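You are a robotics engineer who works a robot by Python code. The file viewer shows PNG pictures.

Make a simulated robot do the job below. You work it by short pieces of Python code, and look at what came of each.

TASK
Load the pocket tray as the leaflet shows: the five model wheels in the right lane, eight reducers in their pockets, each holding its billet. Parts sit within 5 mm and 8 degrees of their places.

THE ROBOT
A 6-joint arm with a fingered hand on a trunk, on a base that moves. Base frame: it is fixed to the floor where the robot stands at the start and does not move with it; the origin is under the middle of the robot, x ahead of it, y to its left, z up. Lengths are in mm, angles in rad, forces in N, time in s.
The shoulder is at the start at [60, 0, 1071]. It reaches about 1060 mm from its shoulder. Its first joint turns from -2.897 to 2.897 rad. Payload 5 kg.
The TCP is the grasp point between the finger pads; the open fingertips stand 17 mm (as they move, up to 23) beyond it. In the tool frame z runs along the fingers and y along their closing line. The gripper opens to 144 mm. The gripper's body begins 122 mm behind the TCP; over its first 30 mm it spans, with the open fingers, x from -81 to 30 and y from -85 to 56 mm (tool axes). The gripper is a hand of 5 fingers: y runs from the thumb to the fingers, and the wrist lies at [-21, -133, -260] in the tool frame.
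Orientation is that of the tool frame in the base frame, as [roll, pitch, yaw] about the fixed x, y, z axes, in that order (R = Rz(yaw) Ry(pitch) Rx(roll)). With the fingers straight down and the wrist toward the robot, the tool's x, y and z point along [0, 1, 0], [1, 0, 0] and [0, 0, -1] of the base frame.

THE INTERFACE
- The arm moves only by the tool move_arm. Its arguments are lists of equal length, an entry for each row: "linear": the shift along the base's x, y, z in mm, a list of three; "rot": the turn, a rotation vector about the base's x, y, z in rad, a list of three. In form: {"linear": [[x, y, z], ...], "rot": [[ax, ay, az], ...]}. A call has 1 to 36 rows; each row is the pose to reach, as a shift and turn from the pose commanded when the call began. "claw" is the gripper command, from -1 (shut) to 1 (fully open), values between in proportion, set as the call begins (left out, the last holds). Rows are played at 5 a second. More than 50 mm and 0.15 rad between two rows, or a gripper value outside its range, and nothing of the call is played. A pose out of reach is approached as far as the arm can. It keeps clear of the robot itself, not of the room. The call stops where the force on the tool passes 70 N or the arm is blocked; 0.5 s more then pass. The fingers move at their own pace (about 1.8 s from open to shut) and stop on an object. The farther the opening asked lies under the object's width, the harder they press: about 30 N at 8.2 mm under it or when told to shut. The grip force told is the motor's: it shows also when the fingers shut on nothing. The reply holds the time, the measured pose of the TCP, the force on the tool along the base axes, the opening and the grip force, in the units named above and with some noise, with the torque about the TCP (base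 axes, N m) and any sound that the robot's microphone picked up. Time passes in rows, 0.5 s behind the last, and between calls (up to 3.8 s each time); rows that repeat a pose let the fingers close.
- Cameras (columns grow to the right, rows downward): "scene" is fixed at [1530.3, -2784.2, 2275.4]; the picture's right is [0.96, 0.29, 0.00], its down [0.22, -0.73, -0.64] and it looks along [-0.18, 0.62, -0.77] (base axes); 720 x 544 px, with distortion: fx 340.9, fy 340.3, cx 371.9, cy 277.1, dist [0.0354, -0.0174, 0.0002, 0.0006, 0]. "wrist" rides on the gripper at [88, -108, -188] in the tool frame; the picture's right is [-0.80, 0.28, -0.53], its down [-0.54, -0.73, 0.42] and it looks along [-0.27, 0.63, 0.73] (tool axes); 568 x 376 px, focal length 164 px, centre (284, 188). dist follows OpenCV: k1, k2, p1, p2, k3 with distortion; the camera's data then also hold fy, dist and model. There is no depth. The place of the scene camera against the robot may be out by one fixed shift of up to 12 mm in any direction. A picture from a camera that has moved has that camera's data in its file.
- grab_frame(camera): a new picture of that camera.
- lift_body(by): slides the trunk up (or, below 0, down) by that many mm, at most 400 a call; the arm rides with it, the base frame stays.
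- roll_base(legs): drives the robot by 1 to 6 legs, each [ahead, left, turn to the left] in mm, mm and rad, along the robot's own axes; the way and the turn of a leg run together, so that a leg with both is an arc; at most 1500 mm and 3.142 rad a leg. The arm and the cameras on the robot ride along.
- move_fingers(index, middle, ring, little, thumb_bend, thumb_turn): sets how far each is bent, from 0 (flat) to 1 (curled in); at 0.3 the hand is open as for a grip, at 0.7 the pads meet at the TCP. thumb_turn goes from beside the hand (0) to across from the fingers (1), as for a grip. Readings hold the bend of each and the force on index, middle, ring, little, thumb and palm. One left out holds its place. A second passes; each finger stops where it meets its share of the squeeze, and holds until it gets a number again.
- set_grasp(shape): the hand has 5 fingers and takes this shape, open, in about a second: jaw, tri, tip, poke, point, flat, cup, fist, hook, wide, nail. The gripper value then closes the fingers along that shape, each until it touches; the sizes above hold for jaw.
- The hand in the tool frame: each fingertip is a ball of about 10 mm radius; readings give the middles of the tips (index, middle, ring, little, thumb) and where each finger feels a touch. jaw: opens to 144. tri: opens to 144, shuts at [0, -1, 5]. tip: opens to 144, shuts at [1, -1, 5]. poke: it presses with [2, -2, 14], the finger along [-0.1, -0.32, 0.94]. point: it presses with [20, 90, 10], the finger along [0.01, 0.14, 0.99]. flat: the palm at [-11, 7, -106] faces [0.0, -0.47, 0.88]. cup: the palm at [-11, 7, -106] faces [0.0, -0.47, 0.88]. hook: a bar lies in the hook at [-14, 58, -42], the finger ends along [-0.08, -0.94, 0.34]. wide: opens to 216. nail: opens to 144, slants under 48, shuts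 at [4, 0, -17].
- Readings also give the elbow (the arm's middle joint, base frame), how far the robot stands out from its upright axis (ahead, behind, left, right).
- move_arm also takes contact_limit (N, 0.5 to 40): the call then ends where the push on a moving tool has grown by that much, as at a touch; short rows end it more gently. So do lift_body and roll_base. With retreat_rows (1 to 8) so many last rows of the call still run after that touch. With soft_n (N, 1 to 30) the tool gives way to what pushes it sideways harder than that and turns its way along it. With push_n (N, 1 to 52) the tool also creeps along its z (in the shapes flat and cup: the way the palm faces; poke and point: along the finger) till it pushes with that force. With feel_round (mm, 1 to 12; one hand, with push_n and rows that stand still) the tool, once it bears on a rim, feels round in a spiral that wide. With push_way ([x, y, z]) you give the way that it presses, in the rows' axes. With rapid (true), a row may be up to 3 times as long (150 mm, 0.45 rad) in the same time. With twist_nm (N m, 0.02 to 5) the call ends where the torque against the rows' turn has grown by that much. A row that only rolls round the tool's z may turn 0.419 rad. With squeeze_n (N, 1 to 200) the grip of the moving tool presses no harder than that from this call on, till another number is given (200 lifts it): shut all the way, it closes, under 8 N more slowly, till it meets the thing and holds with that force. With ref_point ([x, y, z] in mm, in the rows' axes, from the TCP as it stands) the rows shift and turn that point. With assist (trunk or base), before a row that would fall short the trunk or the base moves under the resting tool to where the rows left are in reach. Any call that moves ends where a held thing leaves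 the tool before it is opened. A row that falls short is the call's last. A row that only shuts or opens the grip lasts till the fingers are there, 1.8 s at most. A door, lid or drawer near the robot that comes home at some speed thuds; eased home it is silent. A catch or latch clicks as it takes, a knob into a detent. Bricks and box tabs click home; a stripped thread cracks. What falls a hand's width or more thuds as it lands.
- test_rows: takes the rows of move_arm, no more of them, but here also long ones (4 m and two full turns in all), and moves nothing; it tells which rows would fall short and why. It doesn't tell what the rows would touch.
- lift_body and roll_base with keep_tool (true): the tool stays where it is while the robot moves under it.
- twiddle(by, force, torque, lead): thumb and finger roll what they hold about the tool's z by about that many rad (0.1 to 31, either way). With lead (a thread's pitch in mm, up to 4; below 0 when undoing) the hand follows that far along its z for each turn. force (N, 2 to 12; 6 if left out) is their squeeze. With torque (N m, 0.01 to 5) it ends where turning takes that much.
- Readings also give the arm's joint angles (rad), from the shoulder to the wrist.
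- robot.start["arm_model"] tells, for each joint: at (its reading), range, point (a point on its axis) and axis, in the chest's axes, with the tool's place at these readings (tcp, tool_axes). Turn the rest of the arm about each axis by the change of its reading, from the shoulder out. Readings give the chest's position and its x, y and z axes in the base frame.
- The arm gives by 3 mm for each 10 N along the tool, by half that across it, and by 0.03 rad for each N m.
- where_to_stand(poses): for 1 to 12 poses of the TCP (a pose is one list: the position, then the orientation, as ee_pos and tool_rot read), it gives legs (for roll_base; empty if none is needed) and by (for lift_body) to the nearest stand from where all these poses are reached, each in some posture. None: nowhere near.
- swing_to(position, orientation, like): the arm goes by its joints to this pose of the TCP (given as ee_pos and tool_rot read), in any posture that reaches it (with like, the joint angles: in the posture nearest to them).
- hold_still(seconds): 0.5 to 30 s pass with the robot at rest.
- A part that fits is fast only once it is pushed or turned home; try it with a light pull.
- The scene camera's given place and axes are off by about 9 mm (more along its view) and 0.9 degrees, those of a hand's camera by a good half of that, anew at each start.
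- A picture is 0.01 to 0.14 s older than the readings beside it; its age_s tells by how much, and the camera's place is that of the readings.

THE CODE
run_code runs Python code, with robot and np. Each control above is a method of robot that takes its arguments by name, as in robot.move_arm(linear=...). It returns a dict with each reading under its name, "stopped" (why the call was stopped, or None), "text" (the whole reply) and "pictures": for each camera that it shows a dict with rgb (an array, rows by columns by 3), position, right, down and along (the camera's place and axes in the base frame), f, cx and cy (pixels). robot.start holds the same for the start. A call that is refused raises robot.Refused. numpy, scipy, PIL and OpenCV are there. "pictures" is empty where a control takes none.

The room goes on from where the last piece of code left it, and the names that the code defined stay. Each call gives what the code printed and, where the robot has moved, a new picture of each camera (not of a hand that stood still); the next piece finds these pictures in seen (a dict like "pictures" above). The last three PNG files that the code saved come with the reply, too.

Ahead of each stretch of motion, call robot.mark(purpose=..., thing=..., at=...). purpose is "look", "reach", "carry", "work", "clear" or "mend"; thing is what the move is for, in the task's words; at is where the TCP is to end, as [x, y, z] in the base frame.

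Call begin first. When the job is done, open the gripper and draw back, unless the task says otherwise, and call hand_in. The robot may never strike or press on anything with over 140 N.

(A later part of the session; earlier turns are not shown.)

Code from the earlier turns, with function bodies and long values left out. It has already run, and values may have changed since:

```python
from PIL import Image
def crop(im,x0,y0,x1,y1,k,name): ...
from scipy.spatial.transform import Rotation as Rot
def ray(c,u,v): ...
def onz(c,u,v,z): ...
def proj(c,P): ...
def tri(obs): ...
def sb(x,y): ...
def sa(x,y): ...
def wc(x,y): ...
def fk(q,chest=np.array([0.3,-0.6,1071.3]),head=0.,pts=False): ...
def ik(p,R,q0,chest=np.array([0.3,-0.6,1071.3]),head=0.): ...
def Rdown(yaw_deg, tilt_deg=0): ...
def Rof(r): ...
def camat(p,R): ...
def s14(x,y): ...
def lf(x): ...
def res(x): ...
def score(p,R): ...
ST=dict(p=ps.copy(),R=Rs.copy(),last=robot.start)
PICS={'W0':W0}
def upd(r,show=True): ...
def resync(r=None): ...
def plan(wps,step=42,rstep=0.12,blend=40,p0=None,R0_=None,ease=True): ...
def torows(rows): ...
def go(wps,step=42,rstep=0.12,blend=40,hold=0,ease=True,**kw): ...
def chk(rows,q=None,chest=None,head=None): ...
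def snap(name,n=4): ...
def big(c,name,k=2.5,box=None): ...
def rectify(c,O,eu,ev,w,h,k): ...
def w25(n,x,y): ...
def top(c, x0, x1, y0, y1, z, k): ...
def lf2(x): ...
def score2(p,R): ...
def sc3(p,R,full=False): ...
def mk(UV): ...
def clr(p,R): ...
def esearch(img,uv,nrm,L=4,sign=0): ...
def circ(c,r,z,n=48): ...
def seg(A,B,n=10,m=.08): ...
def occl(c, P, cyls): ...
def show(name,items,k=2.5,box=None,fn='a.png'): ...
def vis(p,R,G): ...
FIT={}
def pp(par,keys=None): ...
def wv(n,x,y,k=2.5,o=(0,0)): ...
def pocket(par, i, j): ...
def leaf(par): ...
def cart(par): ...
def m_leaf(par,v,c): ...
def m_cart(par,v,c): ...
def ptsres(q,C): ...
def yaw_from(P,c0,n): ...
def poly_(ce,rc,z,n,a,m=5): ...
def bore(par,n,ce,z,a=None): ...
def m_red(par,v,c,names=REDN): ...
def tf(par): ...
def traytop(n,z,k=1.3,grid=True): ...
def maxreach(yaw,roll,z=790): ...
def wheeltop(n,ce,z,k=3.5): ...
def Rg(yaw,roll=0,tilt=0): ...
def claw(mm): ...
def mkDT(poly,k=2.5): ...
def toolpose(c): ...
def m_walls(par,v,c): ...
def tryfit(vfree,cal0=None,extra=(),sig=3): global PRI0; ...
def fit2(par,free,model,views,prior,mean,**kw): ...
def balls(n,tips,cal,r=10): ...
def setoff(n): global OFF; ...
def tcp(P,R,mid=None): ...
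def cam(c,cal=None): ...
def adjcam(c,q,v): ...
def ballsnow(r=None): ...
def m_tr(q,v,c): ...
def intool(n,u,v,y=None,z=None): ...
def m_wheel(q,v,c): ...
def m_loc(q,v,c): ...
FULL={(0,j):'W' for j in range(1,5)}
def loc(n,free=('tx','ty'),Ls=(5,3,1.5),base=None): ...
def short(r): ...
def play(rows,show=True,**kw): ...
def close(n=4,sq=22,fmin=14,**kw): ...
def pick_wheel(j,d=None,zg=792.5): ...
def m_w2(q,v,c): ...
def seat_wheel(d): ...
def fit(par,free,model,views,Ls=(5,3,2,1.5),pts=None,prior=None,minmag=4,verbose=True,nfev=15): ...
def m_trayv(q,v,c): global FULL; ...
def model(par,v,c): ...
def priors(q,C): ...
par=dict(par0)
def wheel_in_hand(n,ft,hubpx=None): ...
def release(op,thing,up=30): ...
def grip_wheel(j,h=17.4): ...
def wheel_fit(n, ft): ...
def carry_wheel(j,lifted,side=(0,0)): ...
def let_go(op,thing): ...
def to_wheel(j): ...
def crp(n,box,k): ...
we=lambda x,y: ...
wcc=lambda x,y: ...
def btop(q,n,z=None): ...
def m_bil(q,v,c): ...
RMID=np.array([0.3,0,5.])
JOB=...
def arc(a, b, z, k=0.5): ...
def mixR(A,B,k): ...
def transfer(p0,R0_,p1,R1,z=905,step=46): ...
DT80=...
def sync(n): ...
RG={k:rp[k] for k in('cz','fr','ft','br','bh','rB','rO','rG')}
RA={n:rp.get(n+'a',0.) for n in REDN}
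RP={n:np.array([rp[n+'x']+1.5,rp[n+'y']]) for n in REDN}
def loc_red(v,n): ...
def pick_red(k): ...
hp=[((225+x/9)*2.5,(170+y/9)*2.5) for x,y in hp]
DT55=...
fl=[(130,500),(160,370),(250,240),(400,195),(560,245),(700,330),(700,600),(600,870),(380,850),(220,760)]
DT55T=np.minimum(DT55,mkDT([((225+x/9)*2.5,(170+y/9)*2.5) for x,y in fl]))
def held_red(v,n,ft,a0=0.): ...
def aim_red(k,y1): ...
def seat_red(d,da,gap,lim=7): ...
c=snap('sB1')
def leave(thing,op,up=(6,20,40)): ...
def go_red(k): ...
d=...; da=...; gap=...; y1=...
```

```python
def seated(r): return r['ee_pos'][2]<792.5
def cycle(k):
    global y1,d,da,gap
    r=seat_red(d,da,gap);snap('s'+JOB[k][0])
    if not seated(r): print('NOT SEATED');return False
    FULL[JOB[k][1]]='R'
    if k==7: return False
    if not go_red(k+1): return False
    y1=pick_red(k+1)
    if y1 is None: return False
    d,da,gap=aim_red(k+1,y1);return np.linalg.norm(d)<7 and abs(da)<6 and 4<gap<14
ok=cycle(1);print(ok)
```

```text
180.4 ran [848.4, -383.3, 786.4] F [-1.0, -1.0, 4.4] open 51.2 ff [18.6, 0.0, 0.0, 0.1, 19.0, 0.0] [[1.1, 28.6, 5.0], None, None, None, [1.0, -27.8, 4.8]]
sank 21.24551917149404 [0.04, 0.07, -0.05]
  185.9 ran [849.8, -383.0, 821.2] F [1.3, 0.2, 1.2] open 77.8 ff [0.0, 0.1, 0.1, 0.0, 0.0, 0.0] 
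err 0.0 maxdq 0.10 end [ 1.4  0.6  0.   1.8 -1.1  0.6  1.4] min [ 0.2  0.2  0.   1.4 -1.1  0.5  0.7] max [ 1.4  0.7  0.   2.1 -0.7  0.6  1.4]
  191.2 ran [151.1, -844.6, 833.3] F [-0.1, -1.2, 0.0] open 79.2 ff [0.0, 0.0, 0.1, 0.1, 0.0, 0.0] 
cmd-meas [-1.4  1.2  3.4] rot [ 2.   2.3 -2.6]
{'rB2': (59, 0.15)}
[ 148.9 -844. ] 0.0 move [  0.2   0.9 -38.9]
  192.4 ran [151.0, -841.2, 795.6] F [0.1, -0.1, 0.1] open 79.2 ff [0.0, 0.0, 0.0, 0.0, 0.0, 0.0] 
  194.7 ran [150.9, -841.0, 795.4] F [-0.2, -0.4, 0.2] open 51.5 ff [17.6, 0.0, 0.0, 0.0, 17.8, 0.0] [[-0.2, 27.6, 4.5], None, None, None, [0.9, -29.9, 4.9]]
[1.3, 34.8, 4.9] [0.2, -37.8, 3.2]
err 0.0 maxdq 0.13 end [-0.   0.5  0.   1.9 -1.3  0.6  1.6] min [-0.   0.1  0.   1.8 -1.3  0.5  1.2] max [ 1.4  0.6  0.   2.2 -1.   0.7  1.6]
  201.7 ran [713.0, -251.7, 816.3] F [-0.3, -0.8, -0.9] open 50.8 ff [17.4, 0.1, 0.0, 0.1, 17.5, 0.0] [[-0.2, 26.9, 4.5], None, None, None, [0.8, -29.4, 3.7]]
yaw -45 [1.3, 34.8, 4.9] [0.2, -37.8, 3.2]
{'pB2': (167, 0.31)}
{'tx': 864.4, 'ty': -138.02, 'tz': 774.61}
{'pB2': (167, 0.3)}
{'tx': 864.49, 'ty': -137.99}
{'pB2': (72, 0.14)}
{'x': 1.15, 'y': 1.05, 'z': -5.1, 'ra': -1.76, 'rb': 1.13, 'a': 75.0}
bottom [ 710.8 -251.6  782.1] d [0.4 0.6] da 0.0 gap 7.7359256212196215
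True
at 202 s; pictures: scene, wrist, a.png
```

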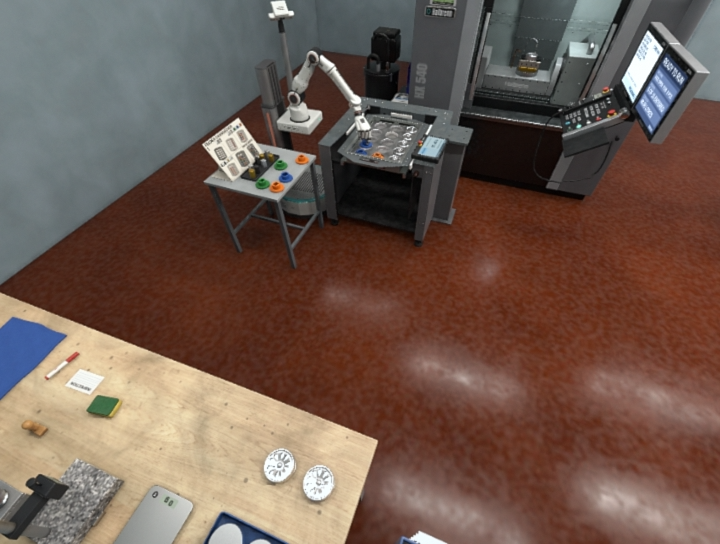

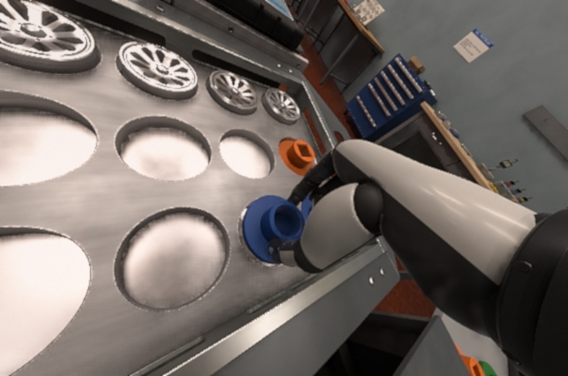

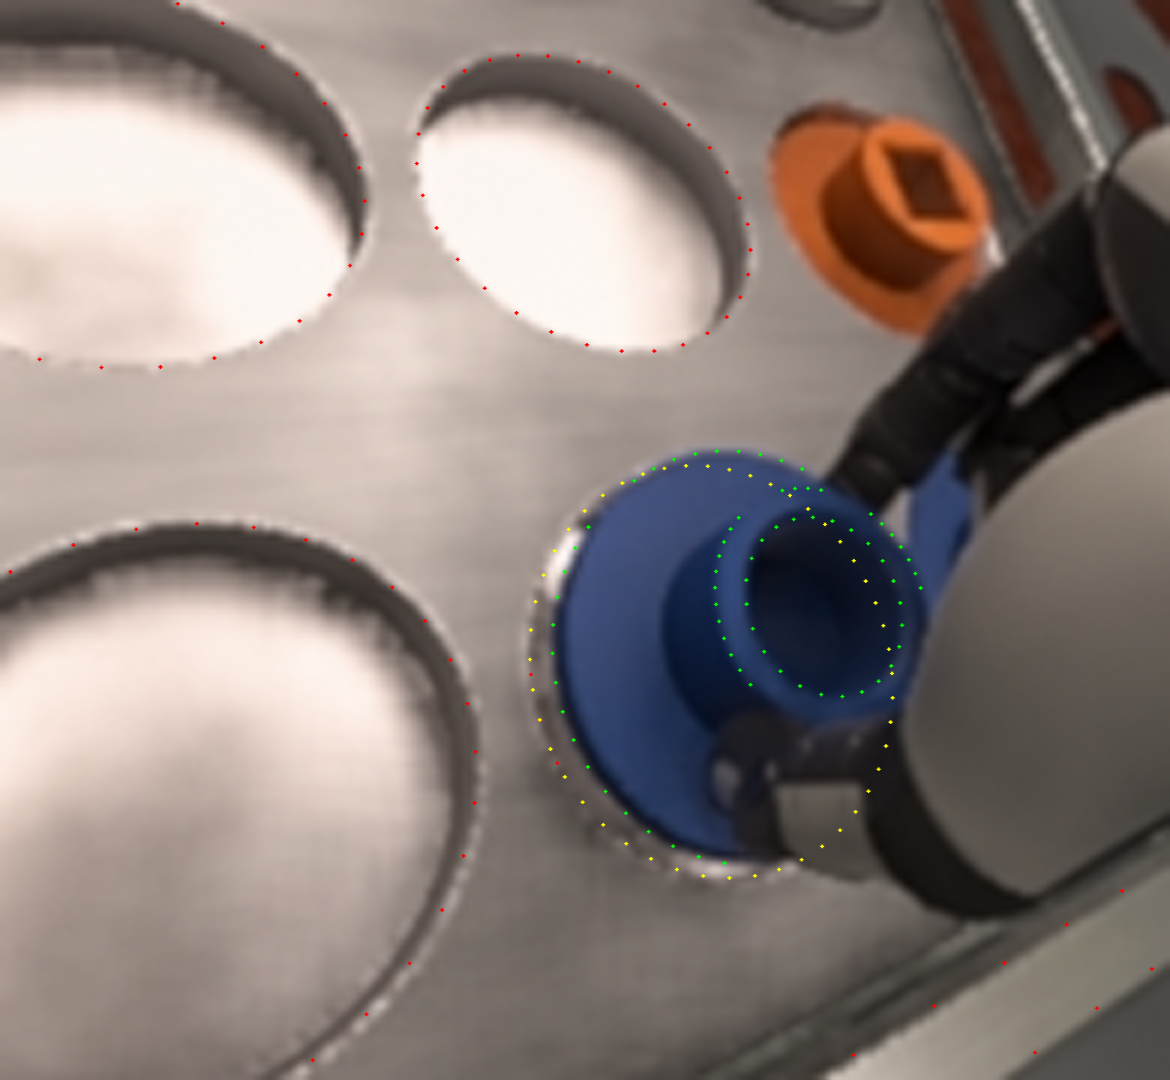

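```python
ok=cycle(2);print(ok)
```

```text
204.0 ran [711.7, -251.0, 788.0] F [-1.3, 0.2, 3.1] open 51.1 ff [18.4, 0.0, 0.0, 0.0, 19.1, 0.1] [[0.7, 28.0, 6.3], None, None, None, [1.1, -29.2, 3.8]]
sank 20.564074378780333 [-0.05, -0.08, -0.06]
  209.1 ran [711.0, -246.5, 825.9] F [0.1, -0.8, -1.1] open 82.1 ff [0.1, 0.0, 0.1, 0.1, 0.0, 0.1] 
err 0.0 maxdq 0.14 end [ 1.5  0.8  0.   1.3 -0.8  0.6  0.8] min [-0.   0.1  0.   1.3 -1.2  0.4  0.7] max [ 1.5  0.8  0.   2.2 -0.7  0.7  1.6]
  214.9 ran [140.3, -971.3, 836.3] F [0.3, 1.4, -0.1] open 82.0 ff [0.0, 0.1, 0.0, 0.0, 0.0, 0.0] 
cmd-meas [-1.1 -2.2  0.5] rot [1.3 4.9 0. ]
{'rG2': (63, 0.13)}
[ 142.6 -973.9] -47.79510308248747 move [  1.9  -2.1 -41.8]
  216.2 ran [142.1, -973.7, 794.2] F [0.5, 0.6, -1.0] open 82.0 ff [0.0, 0.0, 0.1, 0.0, 0.0, 0.0] 
  218.6 ran [142.2, -973.6, 793.9] F [0.5, 0.0, -0.9] open 50.5 ff [18.4, 0.0, 0.0, 0.1, 18.7, 0.1] [[0.7, 28.3, 5.5], None, None, None, [-1.3, -30.0, 3.9]]
[0.4, 34.8, 4.8] [-0.2, -37.6, 4.1]
err 0.0 maxdq 0.11 end [ 0.   0.8  0.   1.4 -1.   0.6  1.1] min [ 0.   0.2  0.   1.3 -1.   0.5  0.7] max [ 1.5  0.9  0.   2.  -0.7  0.7  1.2]
  226.1 ran [853.6, -261.1, 819.0] F [-0.7, -0.4, -2.2] open 49.5 ff [18.1, 0.0, 0.1, 0.0, 18.1, 0.1] [[0.8, 28.1, 4.6], None, None, None, [-2.0, -29.4, 3.9]]
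yaw -38.20489691751253 [0.1, 33.7, 4.1] [-0.2, -37.6, 4.1]
{'pG2': (82, 0.19)}
{'tx': 865.59, 'ty': -136.47, 'tz': 775.59}
{'pG2': (82, 0.25)}
{'tx': 865.74, 'ty': -136.42}
{'pG2': (73, 0.11)}
{'x': 1.17, 'y': 1.85, 'z': -6.03, 'ra': -1.42, 'rb': 0.4, 'a': 27.98}
bottom [ 854.5 -262.   784.7] d [2.7 2.4] da -1.9773009094929925 gap 9.796183023475237
True
at 226 s; pictures: scene, wrist, a.png
```

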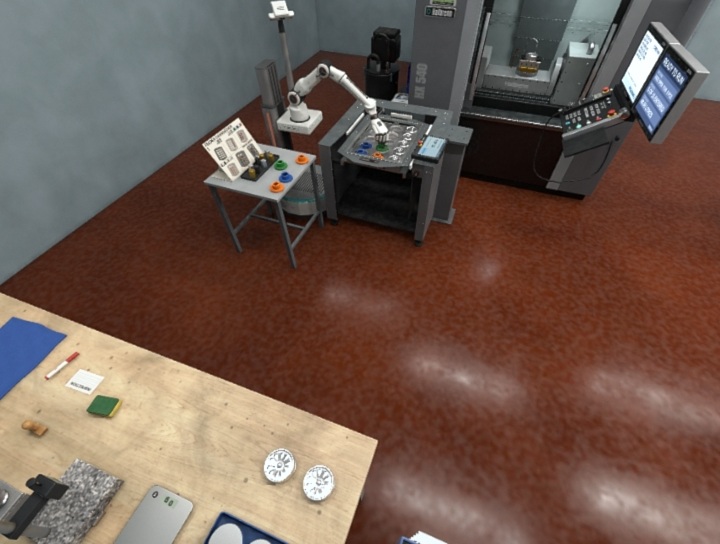

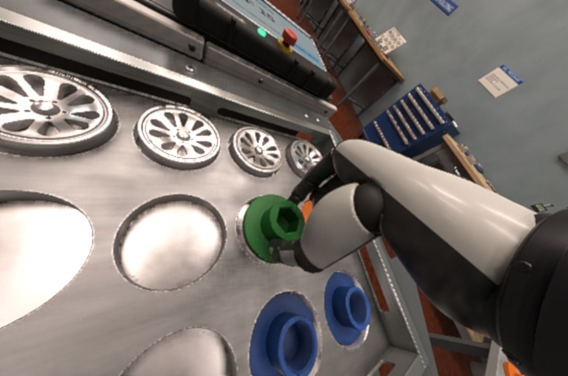

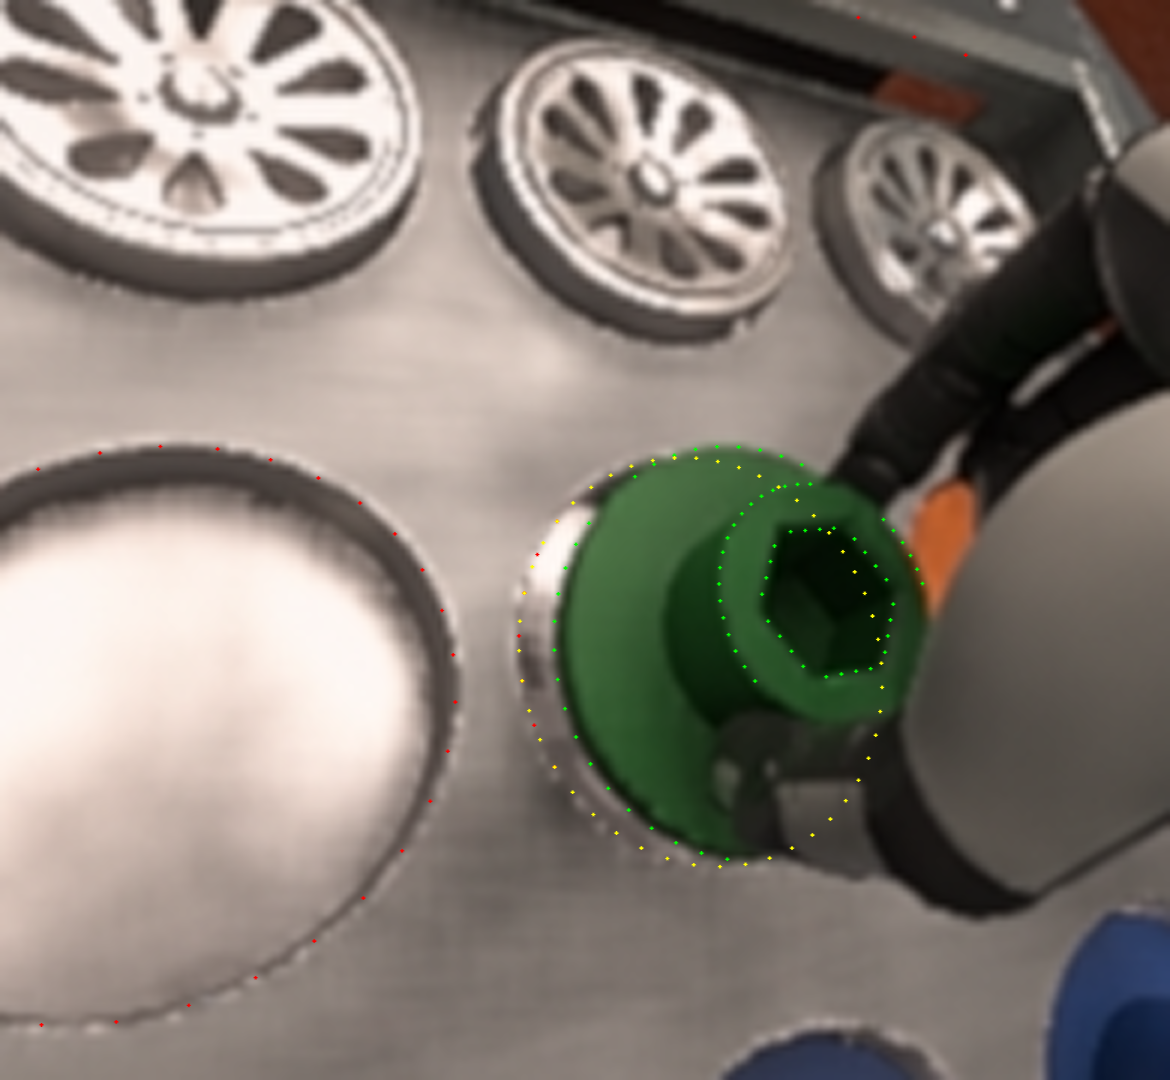

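```python
da*=.7;ok=cycle(3);print(ok)
```

```text
228.0 STOP [855.7, -259.0, 802.6] F [-2.4, -2.7, 0.7] open 50.1 ff [18.8, 0.0, 0.1, 0.0, 19.1, 0.1] [[-0.4, 27.9, 4.8], None, None, None, [-0.6, -29.0, 4.1]]
sank 6.60381697652474 [-0.05, -0.06, 0.0]
NOT SEATED
False
at 228 s; pictures: scene, wrist
```

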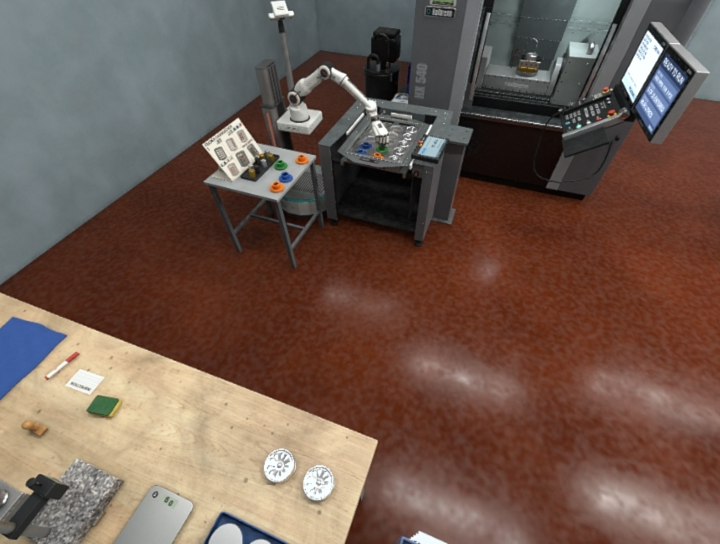

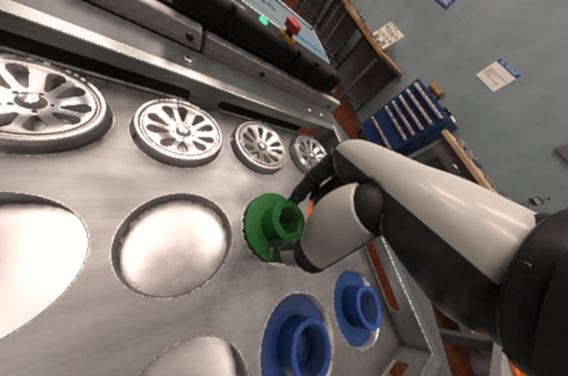

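```python
R=ST['R'].copy();p=ST['p']+[-1.4,-1.5,0]
r=play([(p,R)]+plan([(p+[0,0,-18.5],R)],step=4,ease=False,p0=p),contact_limit=7);c=snap('sG2b');big(c,'b.png',9,(225,170,345,290))
```

```text
229.5 ran [855.8, -259.4, 787.7] F [-0.1, -0.1, 3.9] open 50.2 ff [19.0, 0.0, 0.0, 0.0, 19.6, 0.0] [[0.8, 28.2, 5.5], None, None, None, [-0.1, -29.7, 2.8]]
at 230 s; pictures: scene, wrist, b.png
```

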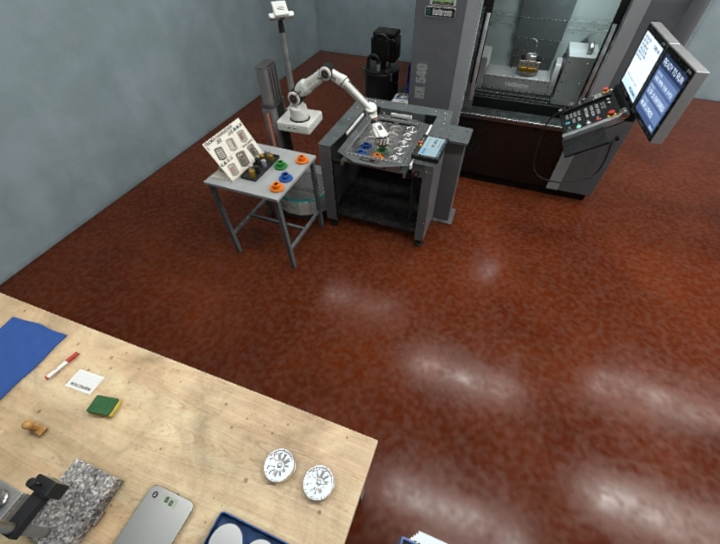

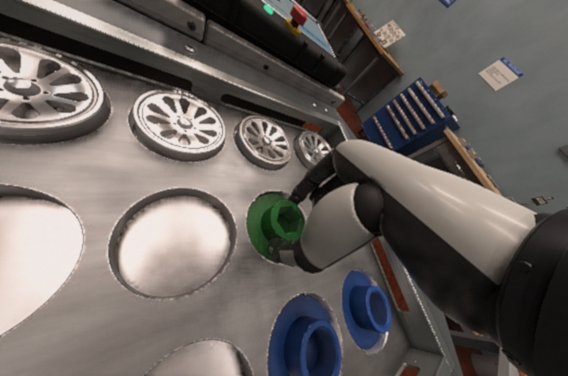

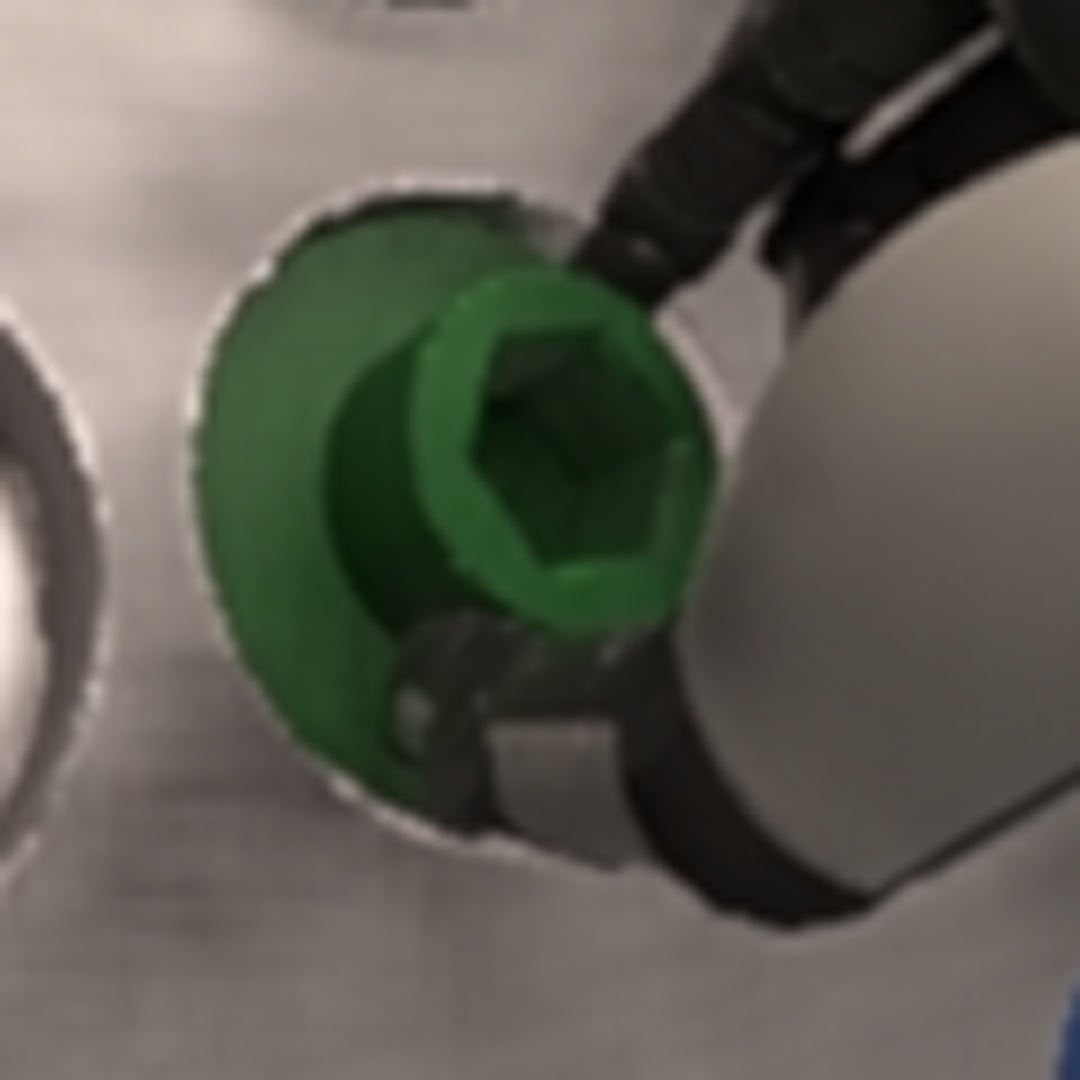

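```python
_seat=seat_red
def seat_red(d,da,gap,lim=8): return _seat(d-1.0*ST['R'][:2,0],da,gap,lim)
FULL[JOB[3][1]]='R'
if go_red(4):
    y1=pick_red(4)
    if y1 is not None: d,da,gap=aim_red(4,y1)
```

```text
234.5 ran [855.0, -258.8, 823.1] F [0.0, -0.3, 0.2] open 75.0 ff [0.0, 0.0, 0.0, 0.0, 0.1, 0.0] 
err 0.0 maxdq 0.15 end [ 1.4  0.3  0.   2.2 -1.4  0.5  1.7] min [ 0.   0.   0.   1.5 -1.4  0.5  1.1] max [ 1.4  0.7  0.   2.3 -1.   0.7  1.7]
  239.9 ran [157.5, -715.1, 836.2] F [0.0, -0.7, 0.1] open 79.6 ff [0.1, 0.0, 0.0, 0.0, 0.0, 0.0] 
cmd-meas [0.3 0.7 0.2] rot [-5.6  3.7 -0.3]
{'rG1': (61, 0.15)}
[ 157.5 -713.3] -39.677882188402144 move [  0.7   0.5 -42.4]
  241.3 ran [158.8, -712.7, 794.0] F [1.3, -0.1, -0.3] open 79.6 ff [0.1, 0.0, 0.0, 0.1, 0.1, 0.0] 
  243.6 ran [158.8, -712.7, 794.1] F [0.1, -0.3, 0.2] open 50.1 ff [18.1, 0.0, 0.1, 0.0, 18.4, 0.0] [[-0.6, 27.5, 6.0], None, None, None, [0.8, -30.2, 3.4]]
[0.0, 33.8, 6.3] [-0.2, -37.8, 4.6]
err 0.0 maxdq 0.24 end [-0.3  0.6  0.   1.8 -1.2  0.8  1.7] min [-0.3 -0.   0.   1.8 -1.6  0.4  1.4] max [ 1.4  0.6  0.   2.3 -1.1  0.9  2. ]
  250.3 ran [721.6, -128.8, 815.7] F [0.5, 0.4, -2.4] open 49.4 ff [18.7, 0.0, 0.0, 0.0, 18.6, 0.0] [[-0.5, 28.5, 6.3], None, None, None, [0.5, -29.2, 4.1]]
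yaw -49.32211781159785 [0.0, 33.8, 6.3] [-1.4, -37.9, 4.0]
{'pG1': (166, 0.3)}
{'tx': 865.3, 'ty': -136.91, 'tz': 775.48}
{'pG1': (166, 0.33)}
{'tx': 865.55, 'ty': -136.86}
{'pG1': (73, 0.11)}
{'x': -0.05, 'y': 1.49, 'z': -5.82, 'ra': -1.45, 'rb': 0.63, 'a': 26.28}
bottom [ 721.5 -129.6  781.8] d [-0.6  2.9] da -0.2815547051743259 gap 6.978327351323628
at 250 s; pictures: scene, wrist, a.png
```

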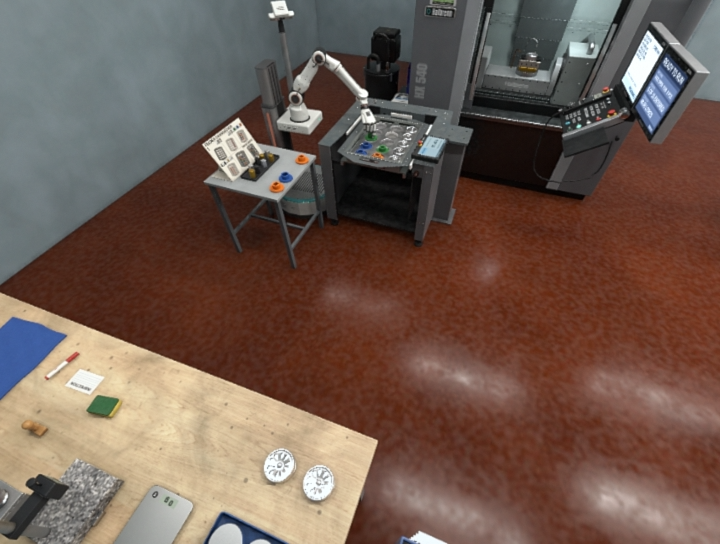

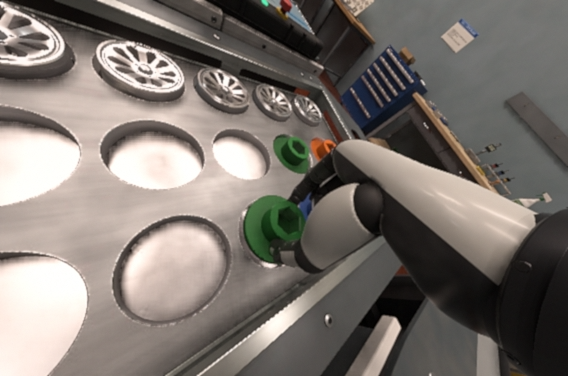

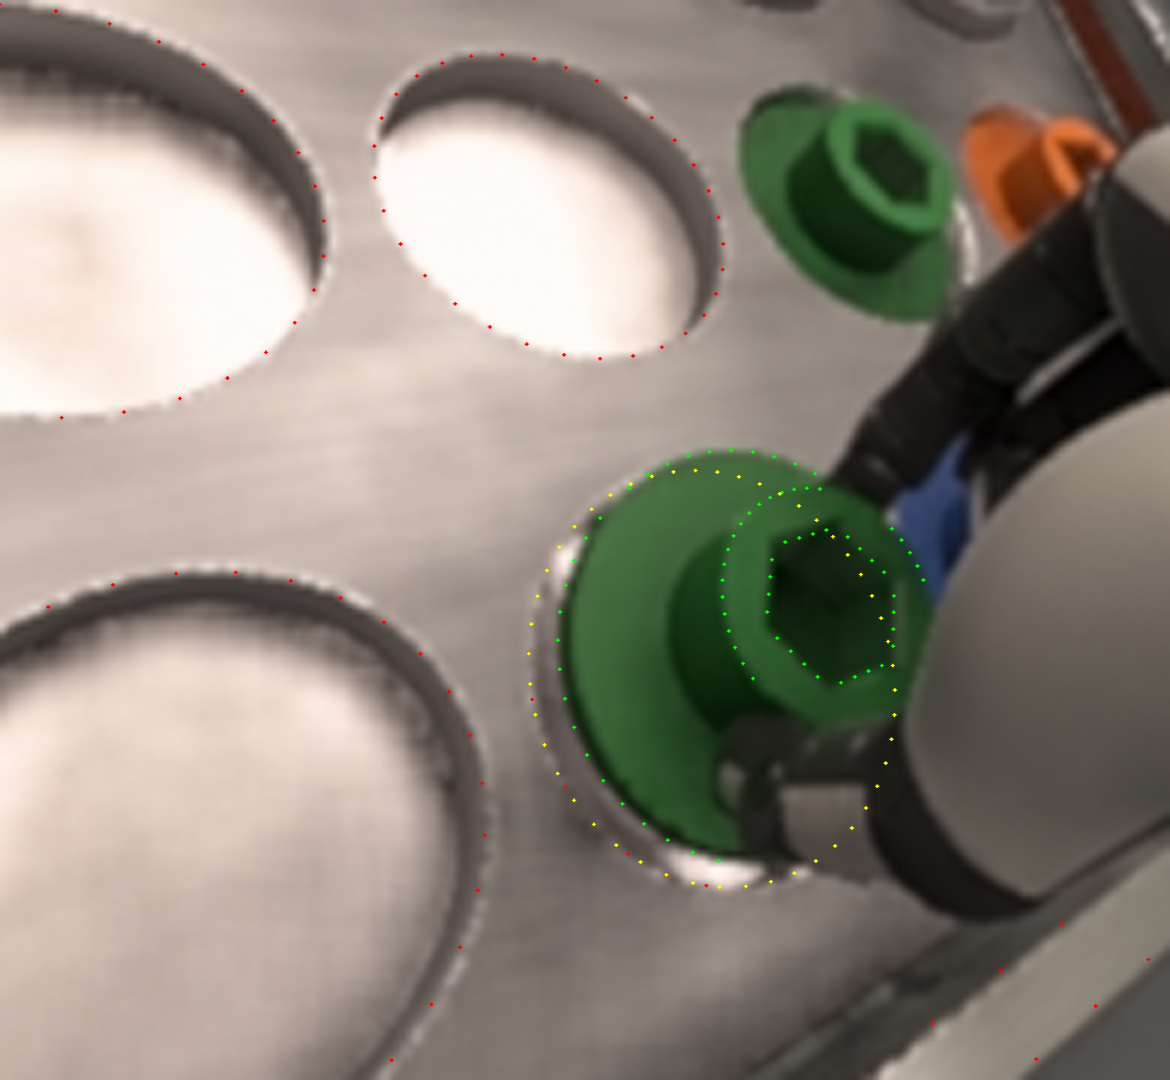

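```python
JOB[5]=('O3',(1,3),-128,None);ok=cycle(4);print(ok)
```

```text
252.4 ran [720.1, -126.9, 788.6] F [0.5, -0.4, 3.0] open 49.2 ff [18.6, 0.0, 0.0, 0.0, 19.0, 0.1] [[-0.6, 27.6, 6.2], None, None, None, [1.4, -29.3, 3.6]]
sank 20.121672648676395 [0.17, 0.12, 0.0]
  257.9 ran [718.6, -127.3, 825.6] F [-0.1, -0.4, -1.0] open 84.5 ff [0.0, 0.0, 0.0, 0.0, 0.1, 0.0] 
err 0.0 maxdq 0.17 end [ 1.3  1.   0.   1.  -1.   1.   1.1] min [-0.3  0.1  0.   1.  -1.2  0.7  1.1] max [ 1.3  1.   0.   2.2 -1.   1.   1.6]
  264.1 ran [262.4, -981.2, 838.8] F [-0.3, 0.5, 0.2] open 77.7 ff [0.0, 0.0, 0.1, 0.0, 0.1, 0.0] 
cmd-meas [-4.4 -0.9 -1.8] rot [ 1.6 -3.8 -2.2]
{'rO3': (61, 0.17)}
[ 259.  -979.8] 21.805080889092864 move [ -1.7   0.6 -43.8]
  265.4 ran [258.3, -981.4, 792.9] F [-1.1, 0.2, -0.5] open 77.7 ff [0.0, 0.0, 0.0, 0.0, 0.1, 0.0] 
  267.7 ran [258.2, -981.3, 792.7] F [0.3, 0.4, -0.3] open 52.5 ff [17.1, 0.0, 0.1, 0.1, 17.3, 0.1] [[0.7, 27.1, 5.7], None, None, None, [0.6, -29.5, 3.7]]
[0.7, 33.5, 5.2] [0.4, -38.0, 4.2]
err 0.0 maxdq 0.15 end [-0.1  0.8  0.   1.4 -0.8  0.5  0.9] min [-0.1  0.2  0.   1.  -1.   0.5  0.8] max [ 1.3  1.1  0.   2.  -0.8  1.   1.2]
  275.4 ran [865.0, -137.5, 817.6] F [0.4, -1.0, -2.1] open 51.9 ff [17.1, 0.0, 0.0, 0.0, 17.0, 0.1] [[0.2, 26.7, 5.4], None, None, None, [0.8, -29.3, 4.0]]
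yaw -18.805080889092864 [1.3, 32.7, 5.0] [0.4, -38.0, 4.2]
{'pO3': (95, 0.22)}
{'tx': 864.9, 'ty': -135.37, 'tz': 774.71}
{'pO3': (95, 0.23)}
{'tx': 864.92, 'ty': -135.33}
{'pO3': (75, 0.13)}
{'x': 1.9, 'y': 0.8, 'z': -7.69, 'ra': -0.37, 'rb': 0.42, 'a': 129.29}
bottom [ 864.4 -135.2  783.5] d [ 0.5 -0.1] da 1.7107910867756573 gap 9.082447374633034
True
at 275 s; pictures: scene, wrist, a.png
```

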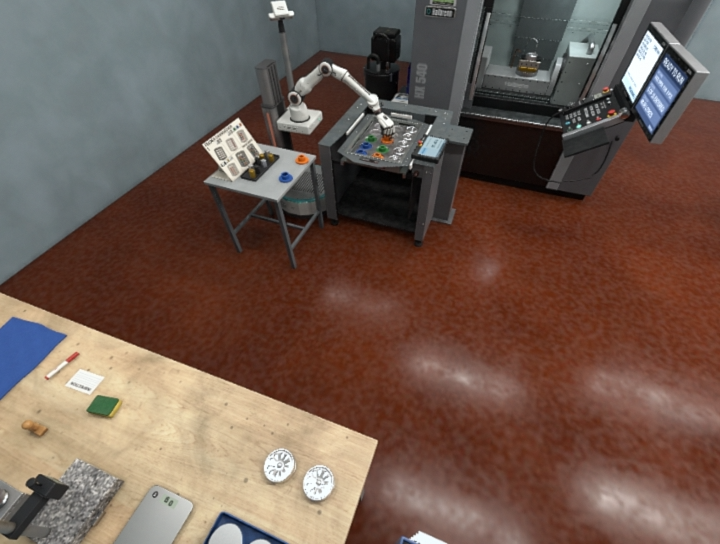

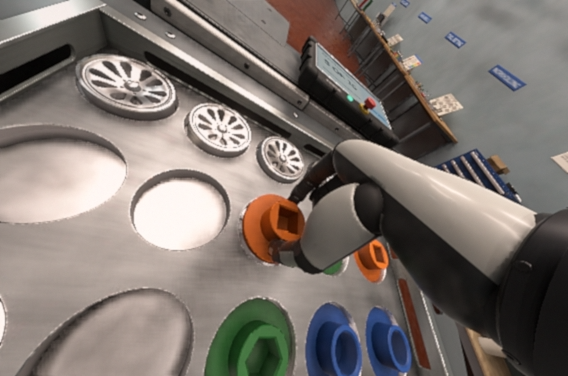

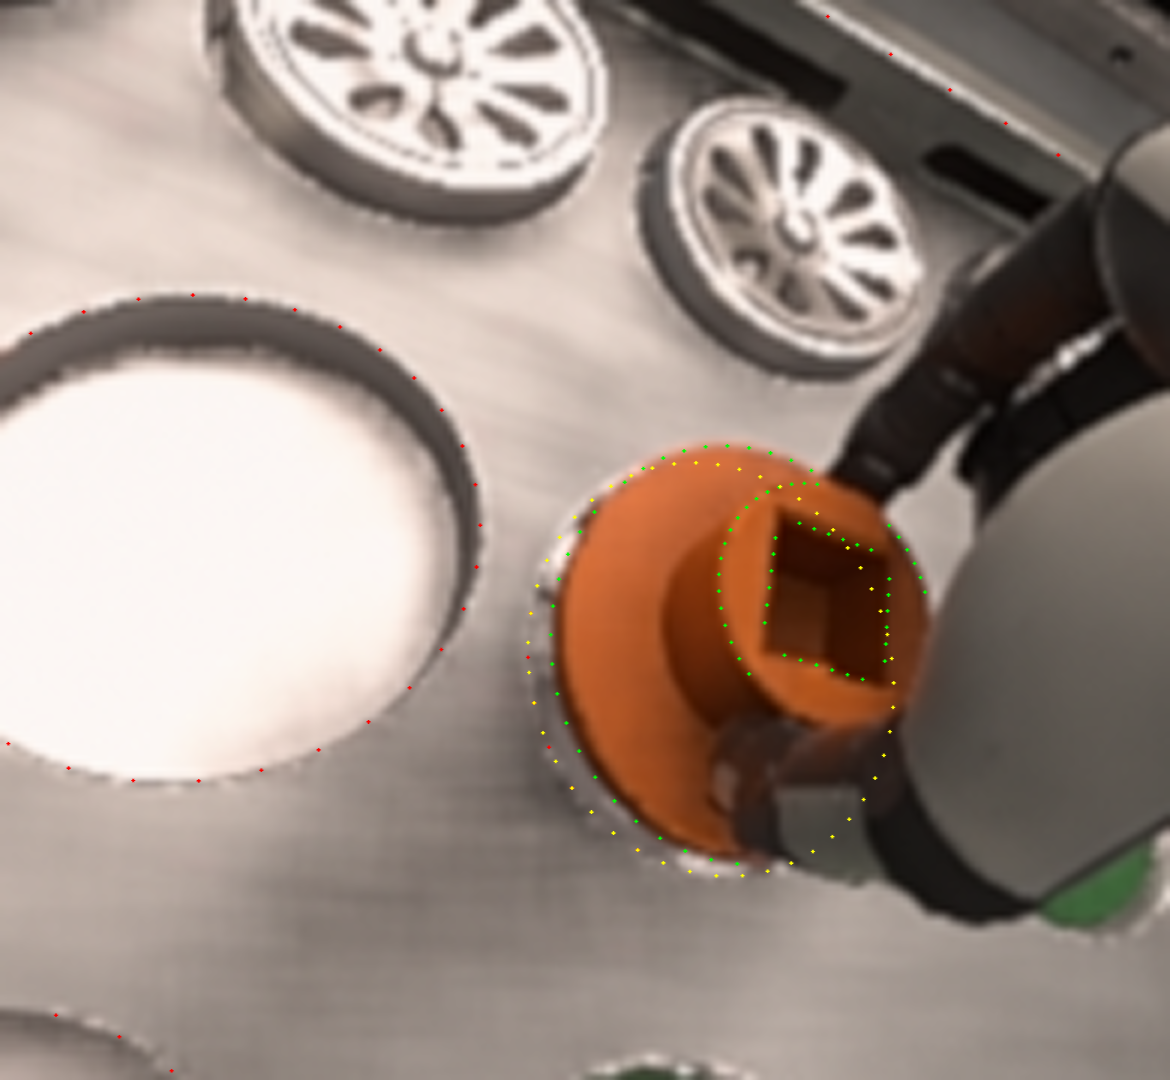

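```python
da*=.7;ok=cycle(5);print(ok)
```

```text
277.4 STOP [865.9, -138.0, 798.6] F [1.9, 2.2, 0.7] open 51.4 ff [18.6, 0.0, 0.0, 0.0, 17.5, 0.0] [[-0.1, 28.1, 4.4], None, None, None, [2.2, -29.2, 4.3]]
sank 9.917552625366966 [0.0, 0.07, 0.02]
NOT SEATED
False
at 277 s; pictures: scene, wrist
```

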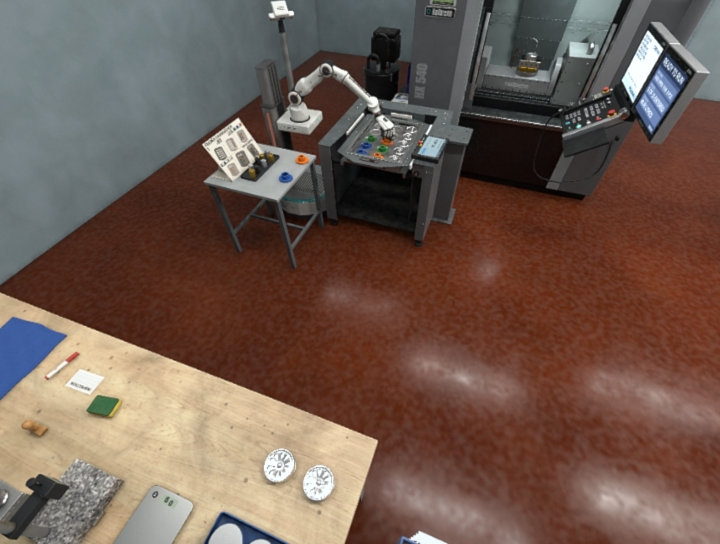

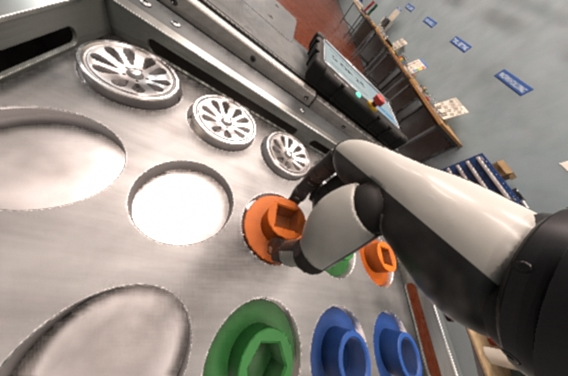

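```python
def nudge(zseat,lim=7,k=.55):
    r=ST['last'];F=np.array(r['wrist_force']);R=ST['R'].copy();p=ST['p']+np.r_[np.clip(F[:2]*k,-2,2),0]
    return play([(p,R)]+plan([(np.r_[p[:2],zseat-3.5],R)],step=4,ease=False,p0=p),contact_limit=lim)
def seat_red(d,da,gap,lim=9):
    r=_seat(d-0.4*ST['R'][:2,0],da,gap,lim)
    if r['stopped'] and 792.5<=r['ee_pos'][2]<806 and np.hypot(*r['wrist_force'][:2])>1.2: r=nudge(787.5)
    return r
r=nudge(787.5);snap('sO3b')
if seated(r):
    FULL[JOB[5][1]]='R'
    if go_red(6):
        y1=pick_red(6)
        if y1 is not None: d,da,gap=aim_red(6,y1)
```

```text
279.0 STOP [864.0, -137.2, 796.3] F [0.9, 2.1, -2.9] open 50.8 ff [18.8, 0.1, 0.0, 0.1, 18.3, 0.0] [[1.0, 28.3, 4.8], None, None, None, [0.0, -29.0, 4.3]]
at 279 s; pictures: scene, wrist
```

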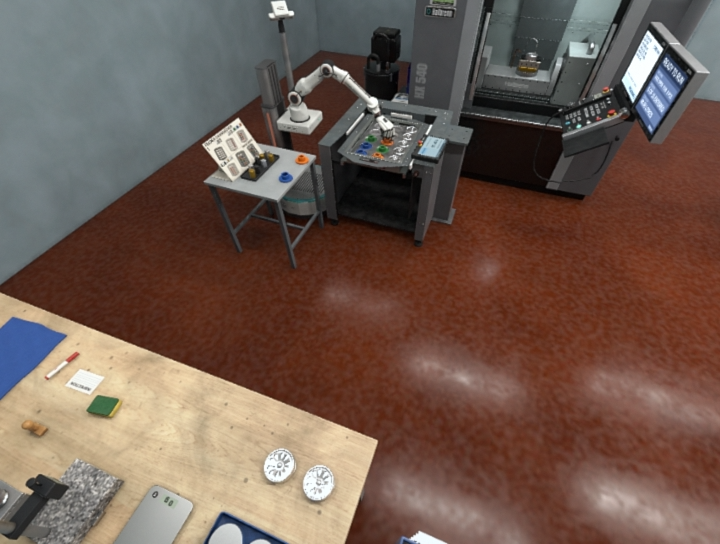

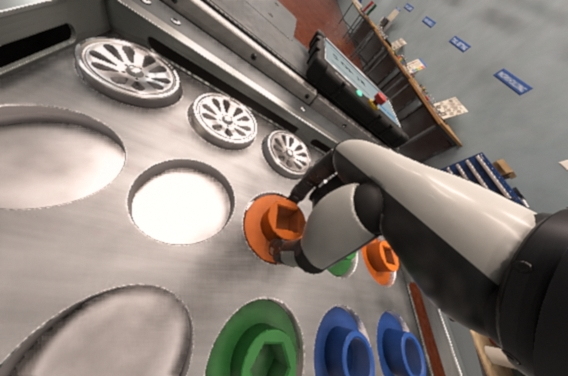

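```python
ft=ST['last']['fingertips'];print(ft,ST['last']['ft_torque'])
Image.fromarray(np.hstack([crp(n,(235,180,315,275),7) for n in('pO3','sO3','sO3b')])).save('b.png')
for v in('sO3','sO3b'):
    PICS[v]['DT']=DT55T;q=loc(v,('tx','ty','tz'),Ls=(4,2,1.2));W,a=held_red(v,'O3',ft,130.);print(W,pocket(q,1,3)-W[:2],toolpose(PICS[v])[0],Rot.from_matrix(toolpose(PICS[v])[1]@Rg(-17.6).T).as_rotvec()*57.3)
show(v,[(FIT['uv'][v],(0,255,0)),(proj(cam(PICS[v]),circ(pocket(q,1,3),q['pr'],q['tz'])[0]),(255,255,0))],10,(225,170,345,290),'a.png');
```

```text
[[1.7, 33.9, 6.0], [-11.9, -2.9, -84.0], [-34.6, -6.3, -94.9], [-53.8, -7.1, -101.2], [-1.0, -37.3, 3.8]] [0.05, -0.08, -0.04]
{'sO3': (85, 0.2)}
{'tx': 865.64, 'ty': -136.49, 'tz': 775.74}
{'sO3': (72, 0.26)}
{'x': 4.49, 'y': 2.26, 'z': -7.9, 'ra': -3.11, 'rb': 0.73, 'a': 128.54}
[ 867.5 -137.3  768.4] [-1.8  0.8] [ 864.5 -138.7  801.2] [0.2 0.2 0. ]
{'sO3b': (83, 0.22)}
{'tx': 865.97, 'ty': -137.1, 'tz': 775.85}
{'sO3b': (73, 0.23)}
{'x': 3.38, 'y': 2.52, 'z': -7.25, 'ra': -3.47, 'rb': -1.61, 'a': 132.6}
[ 868.6 -138.8  763.8] [-2.7  1.7] [ 864.1 -138.7  797.2] [ 0.1 -0.1 -0.2]
at 279 s; pictures: b.png, a.png
```

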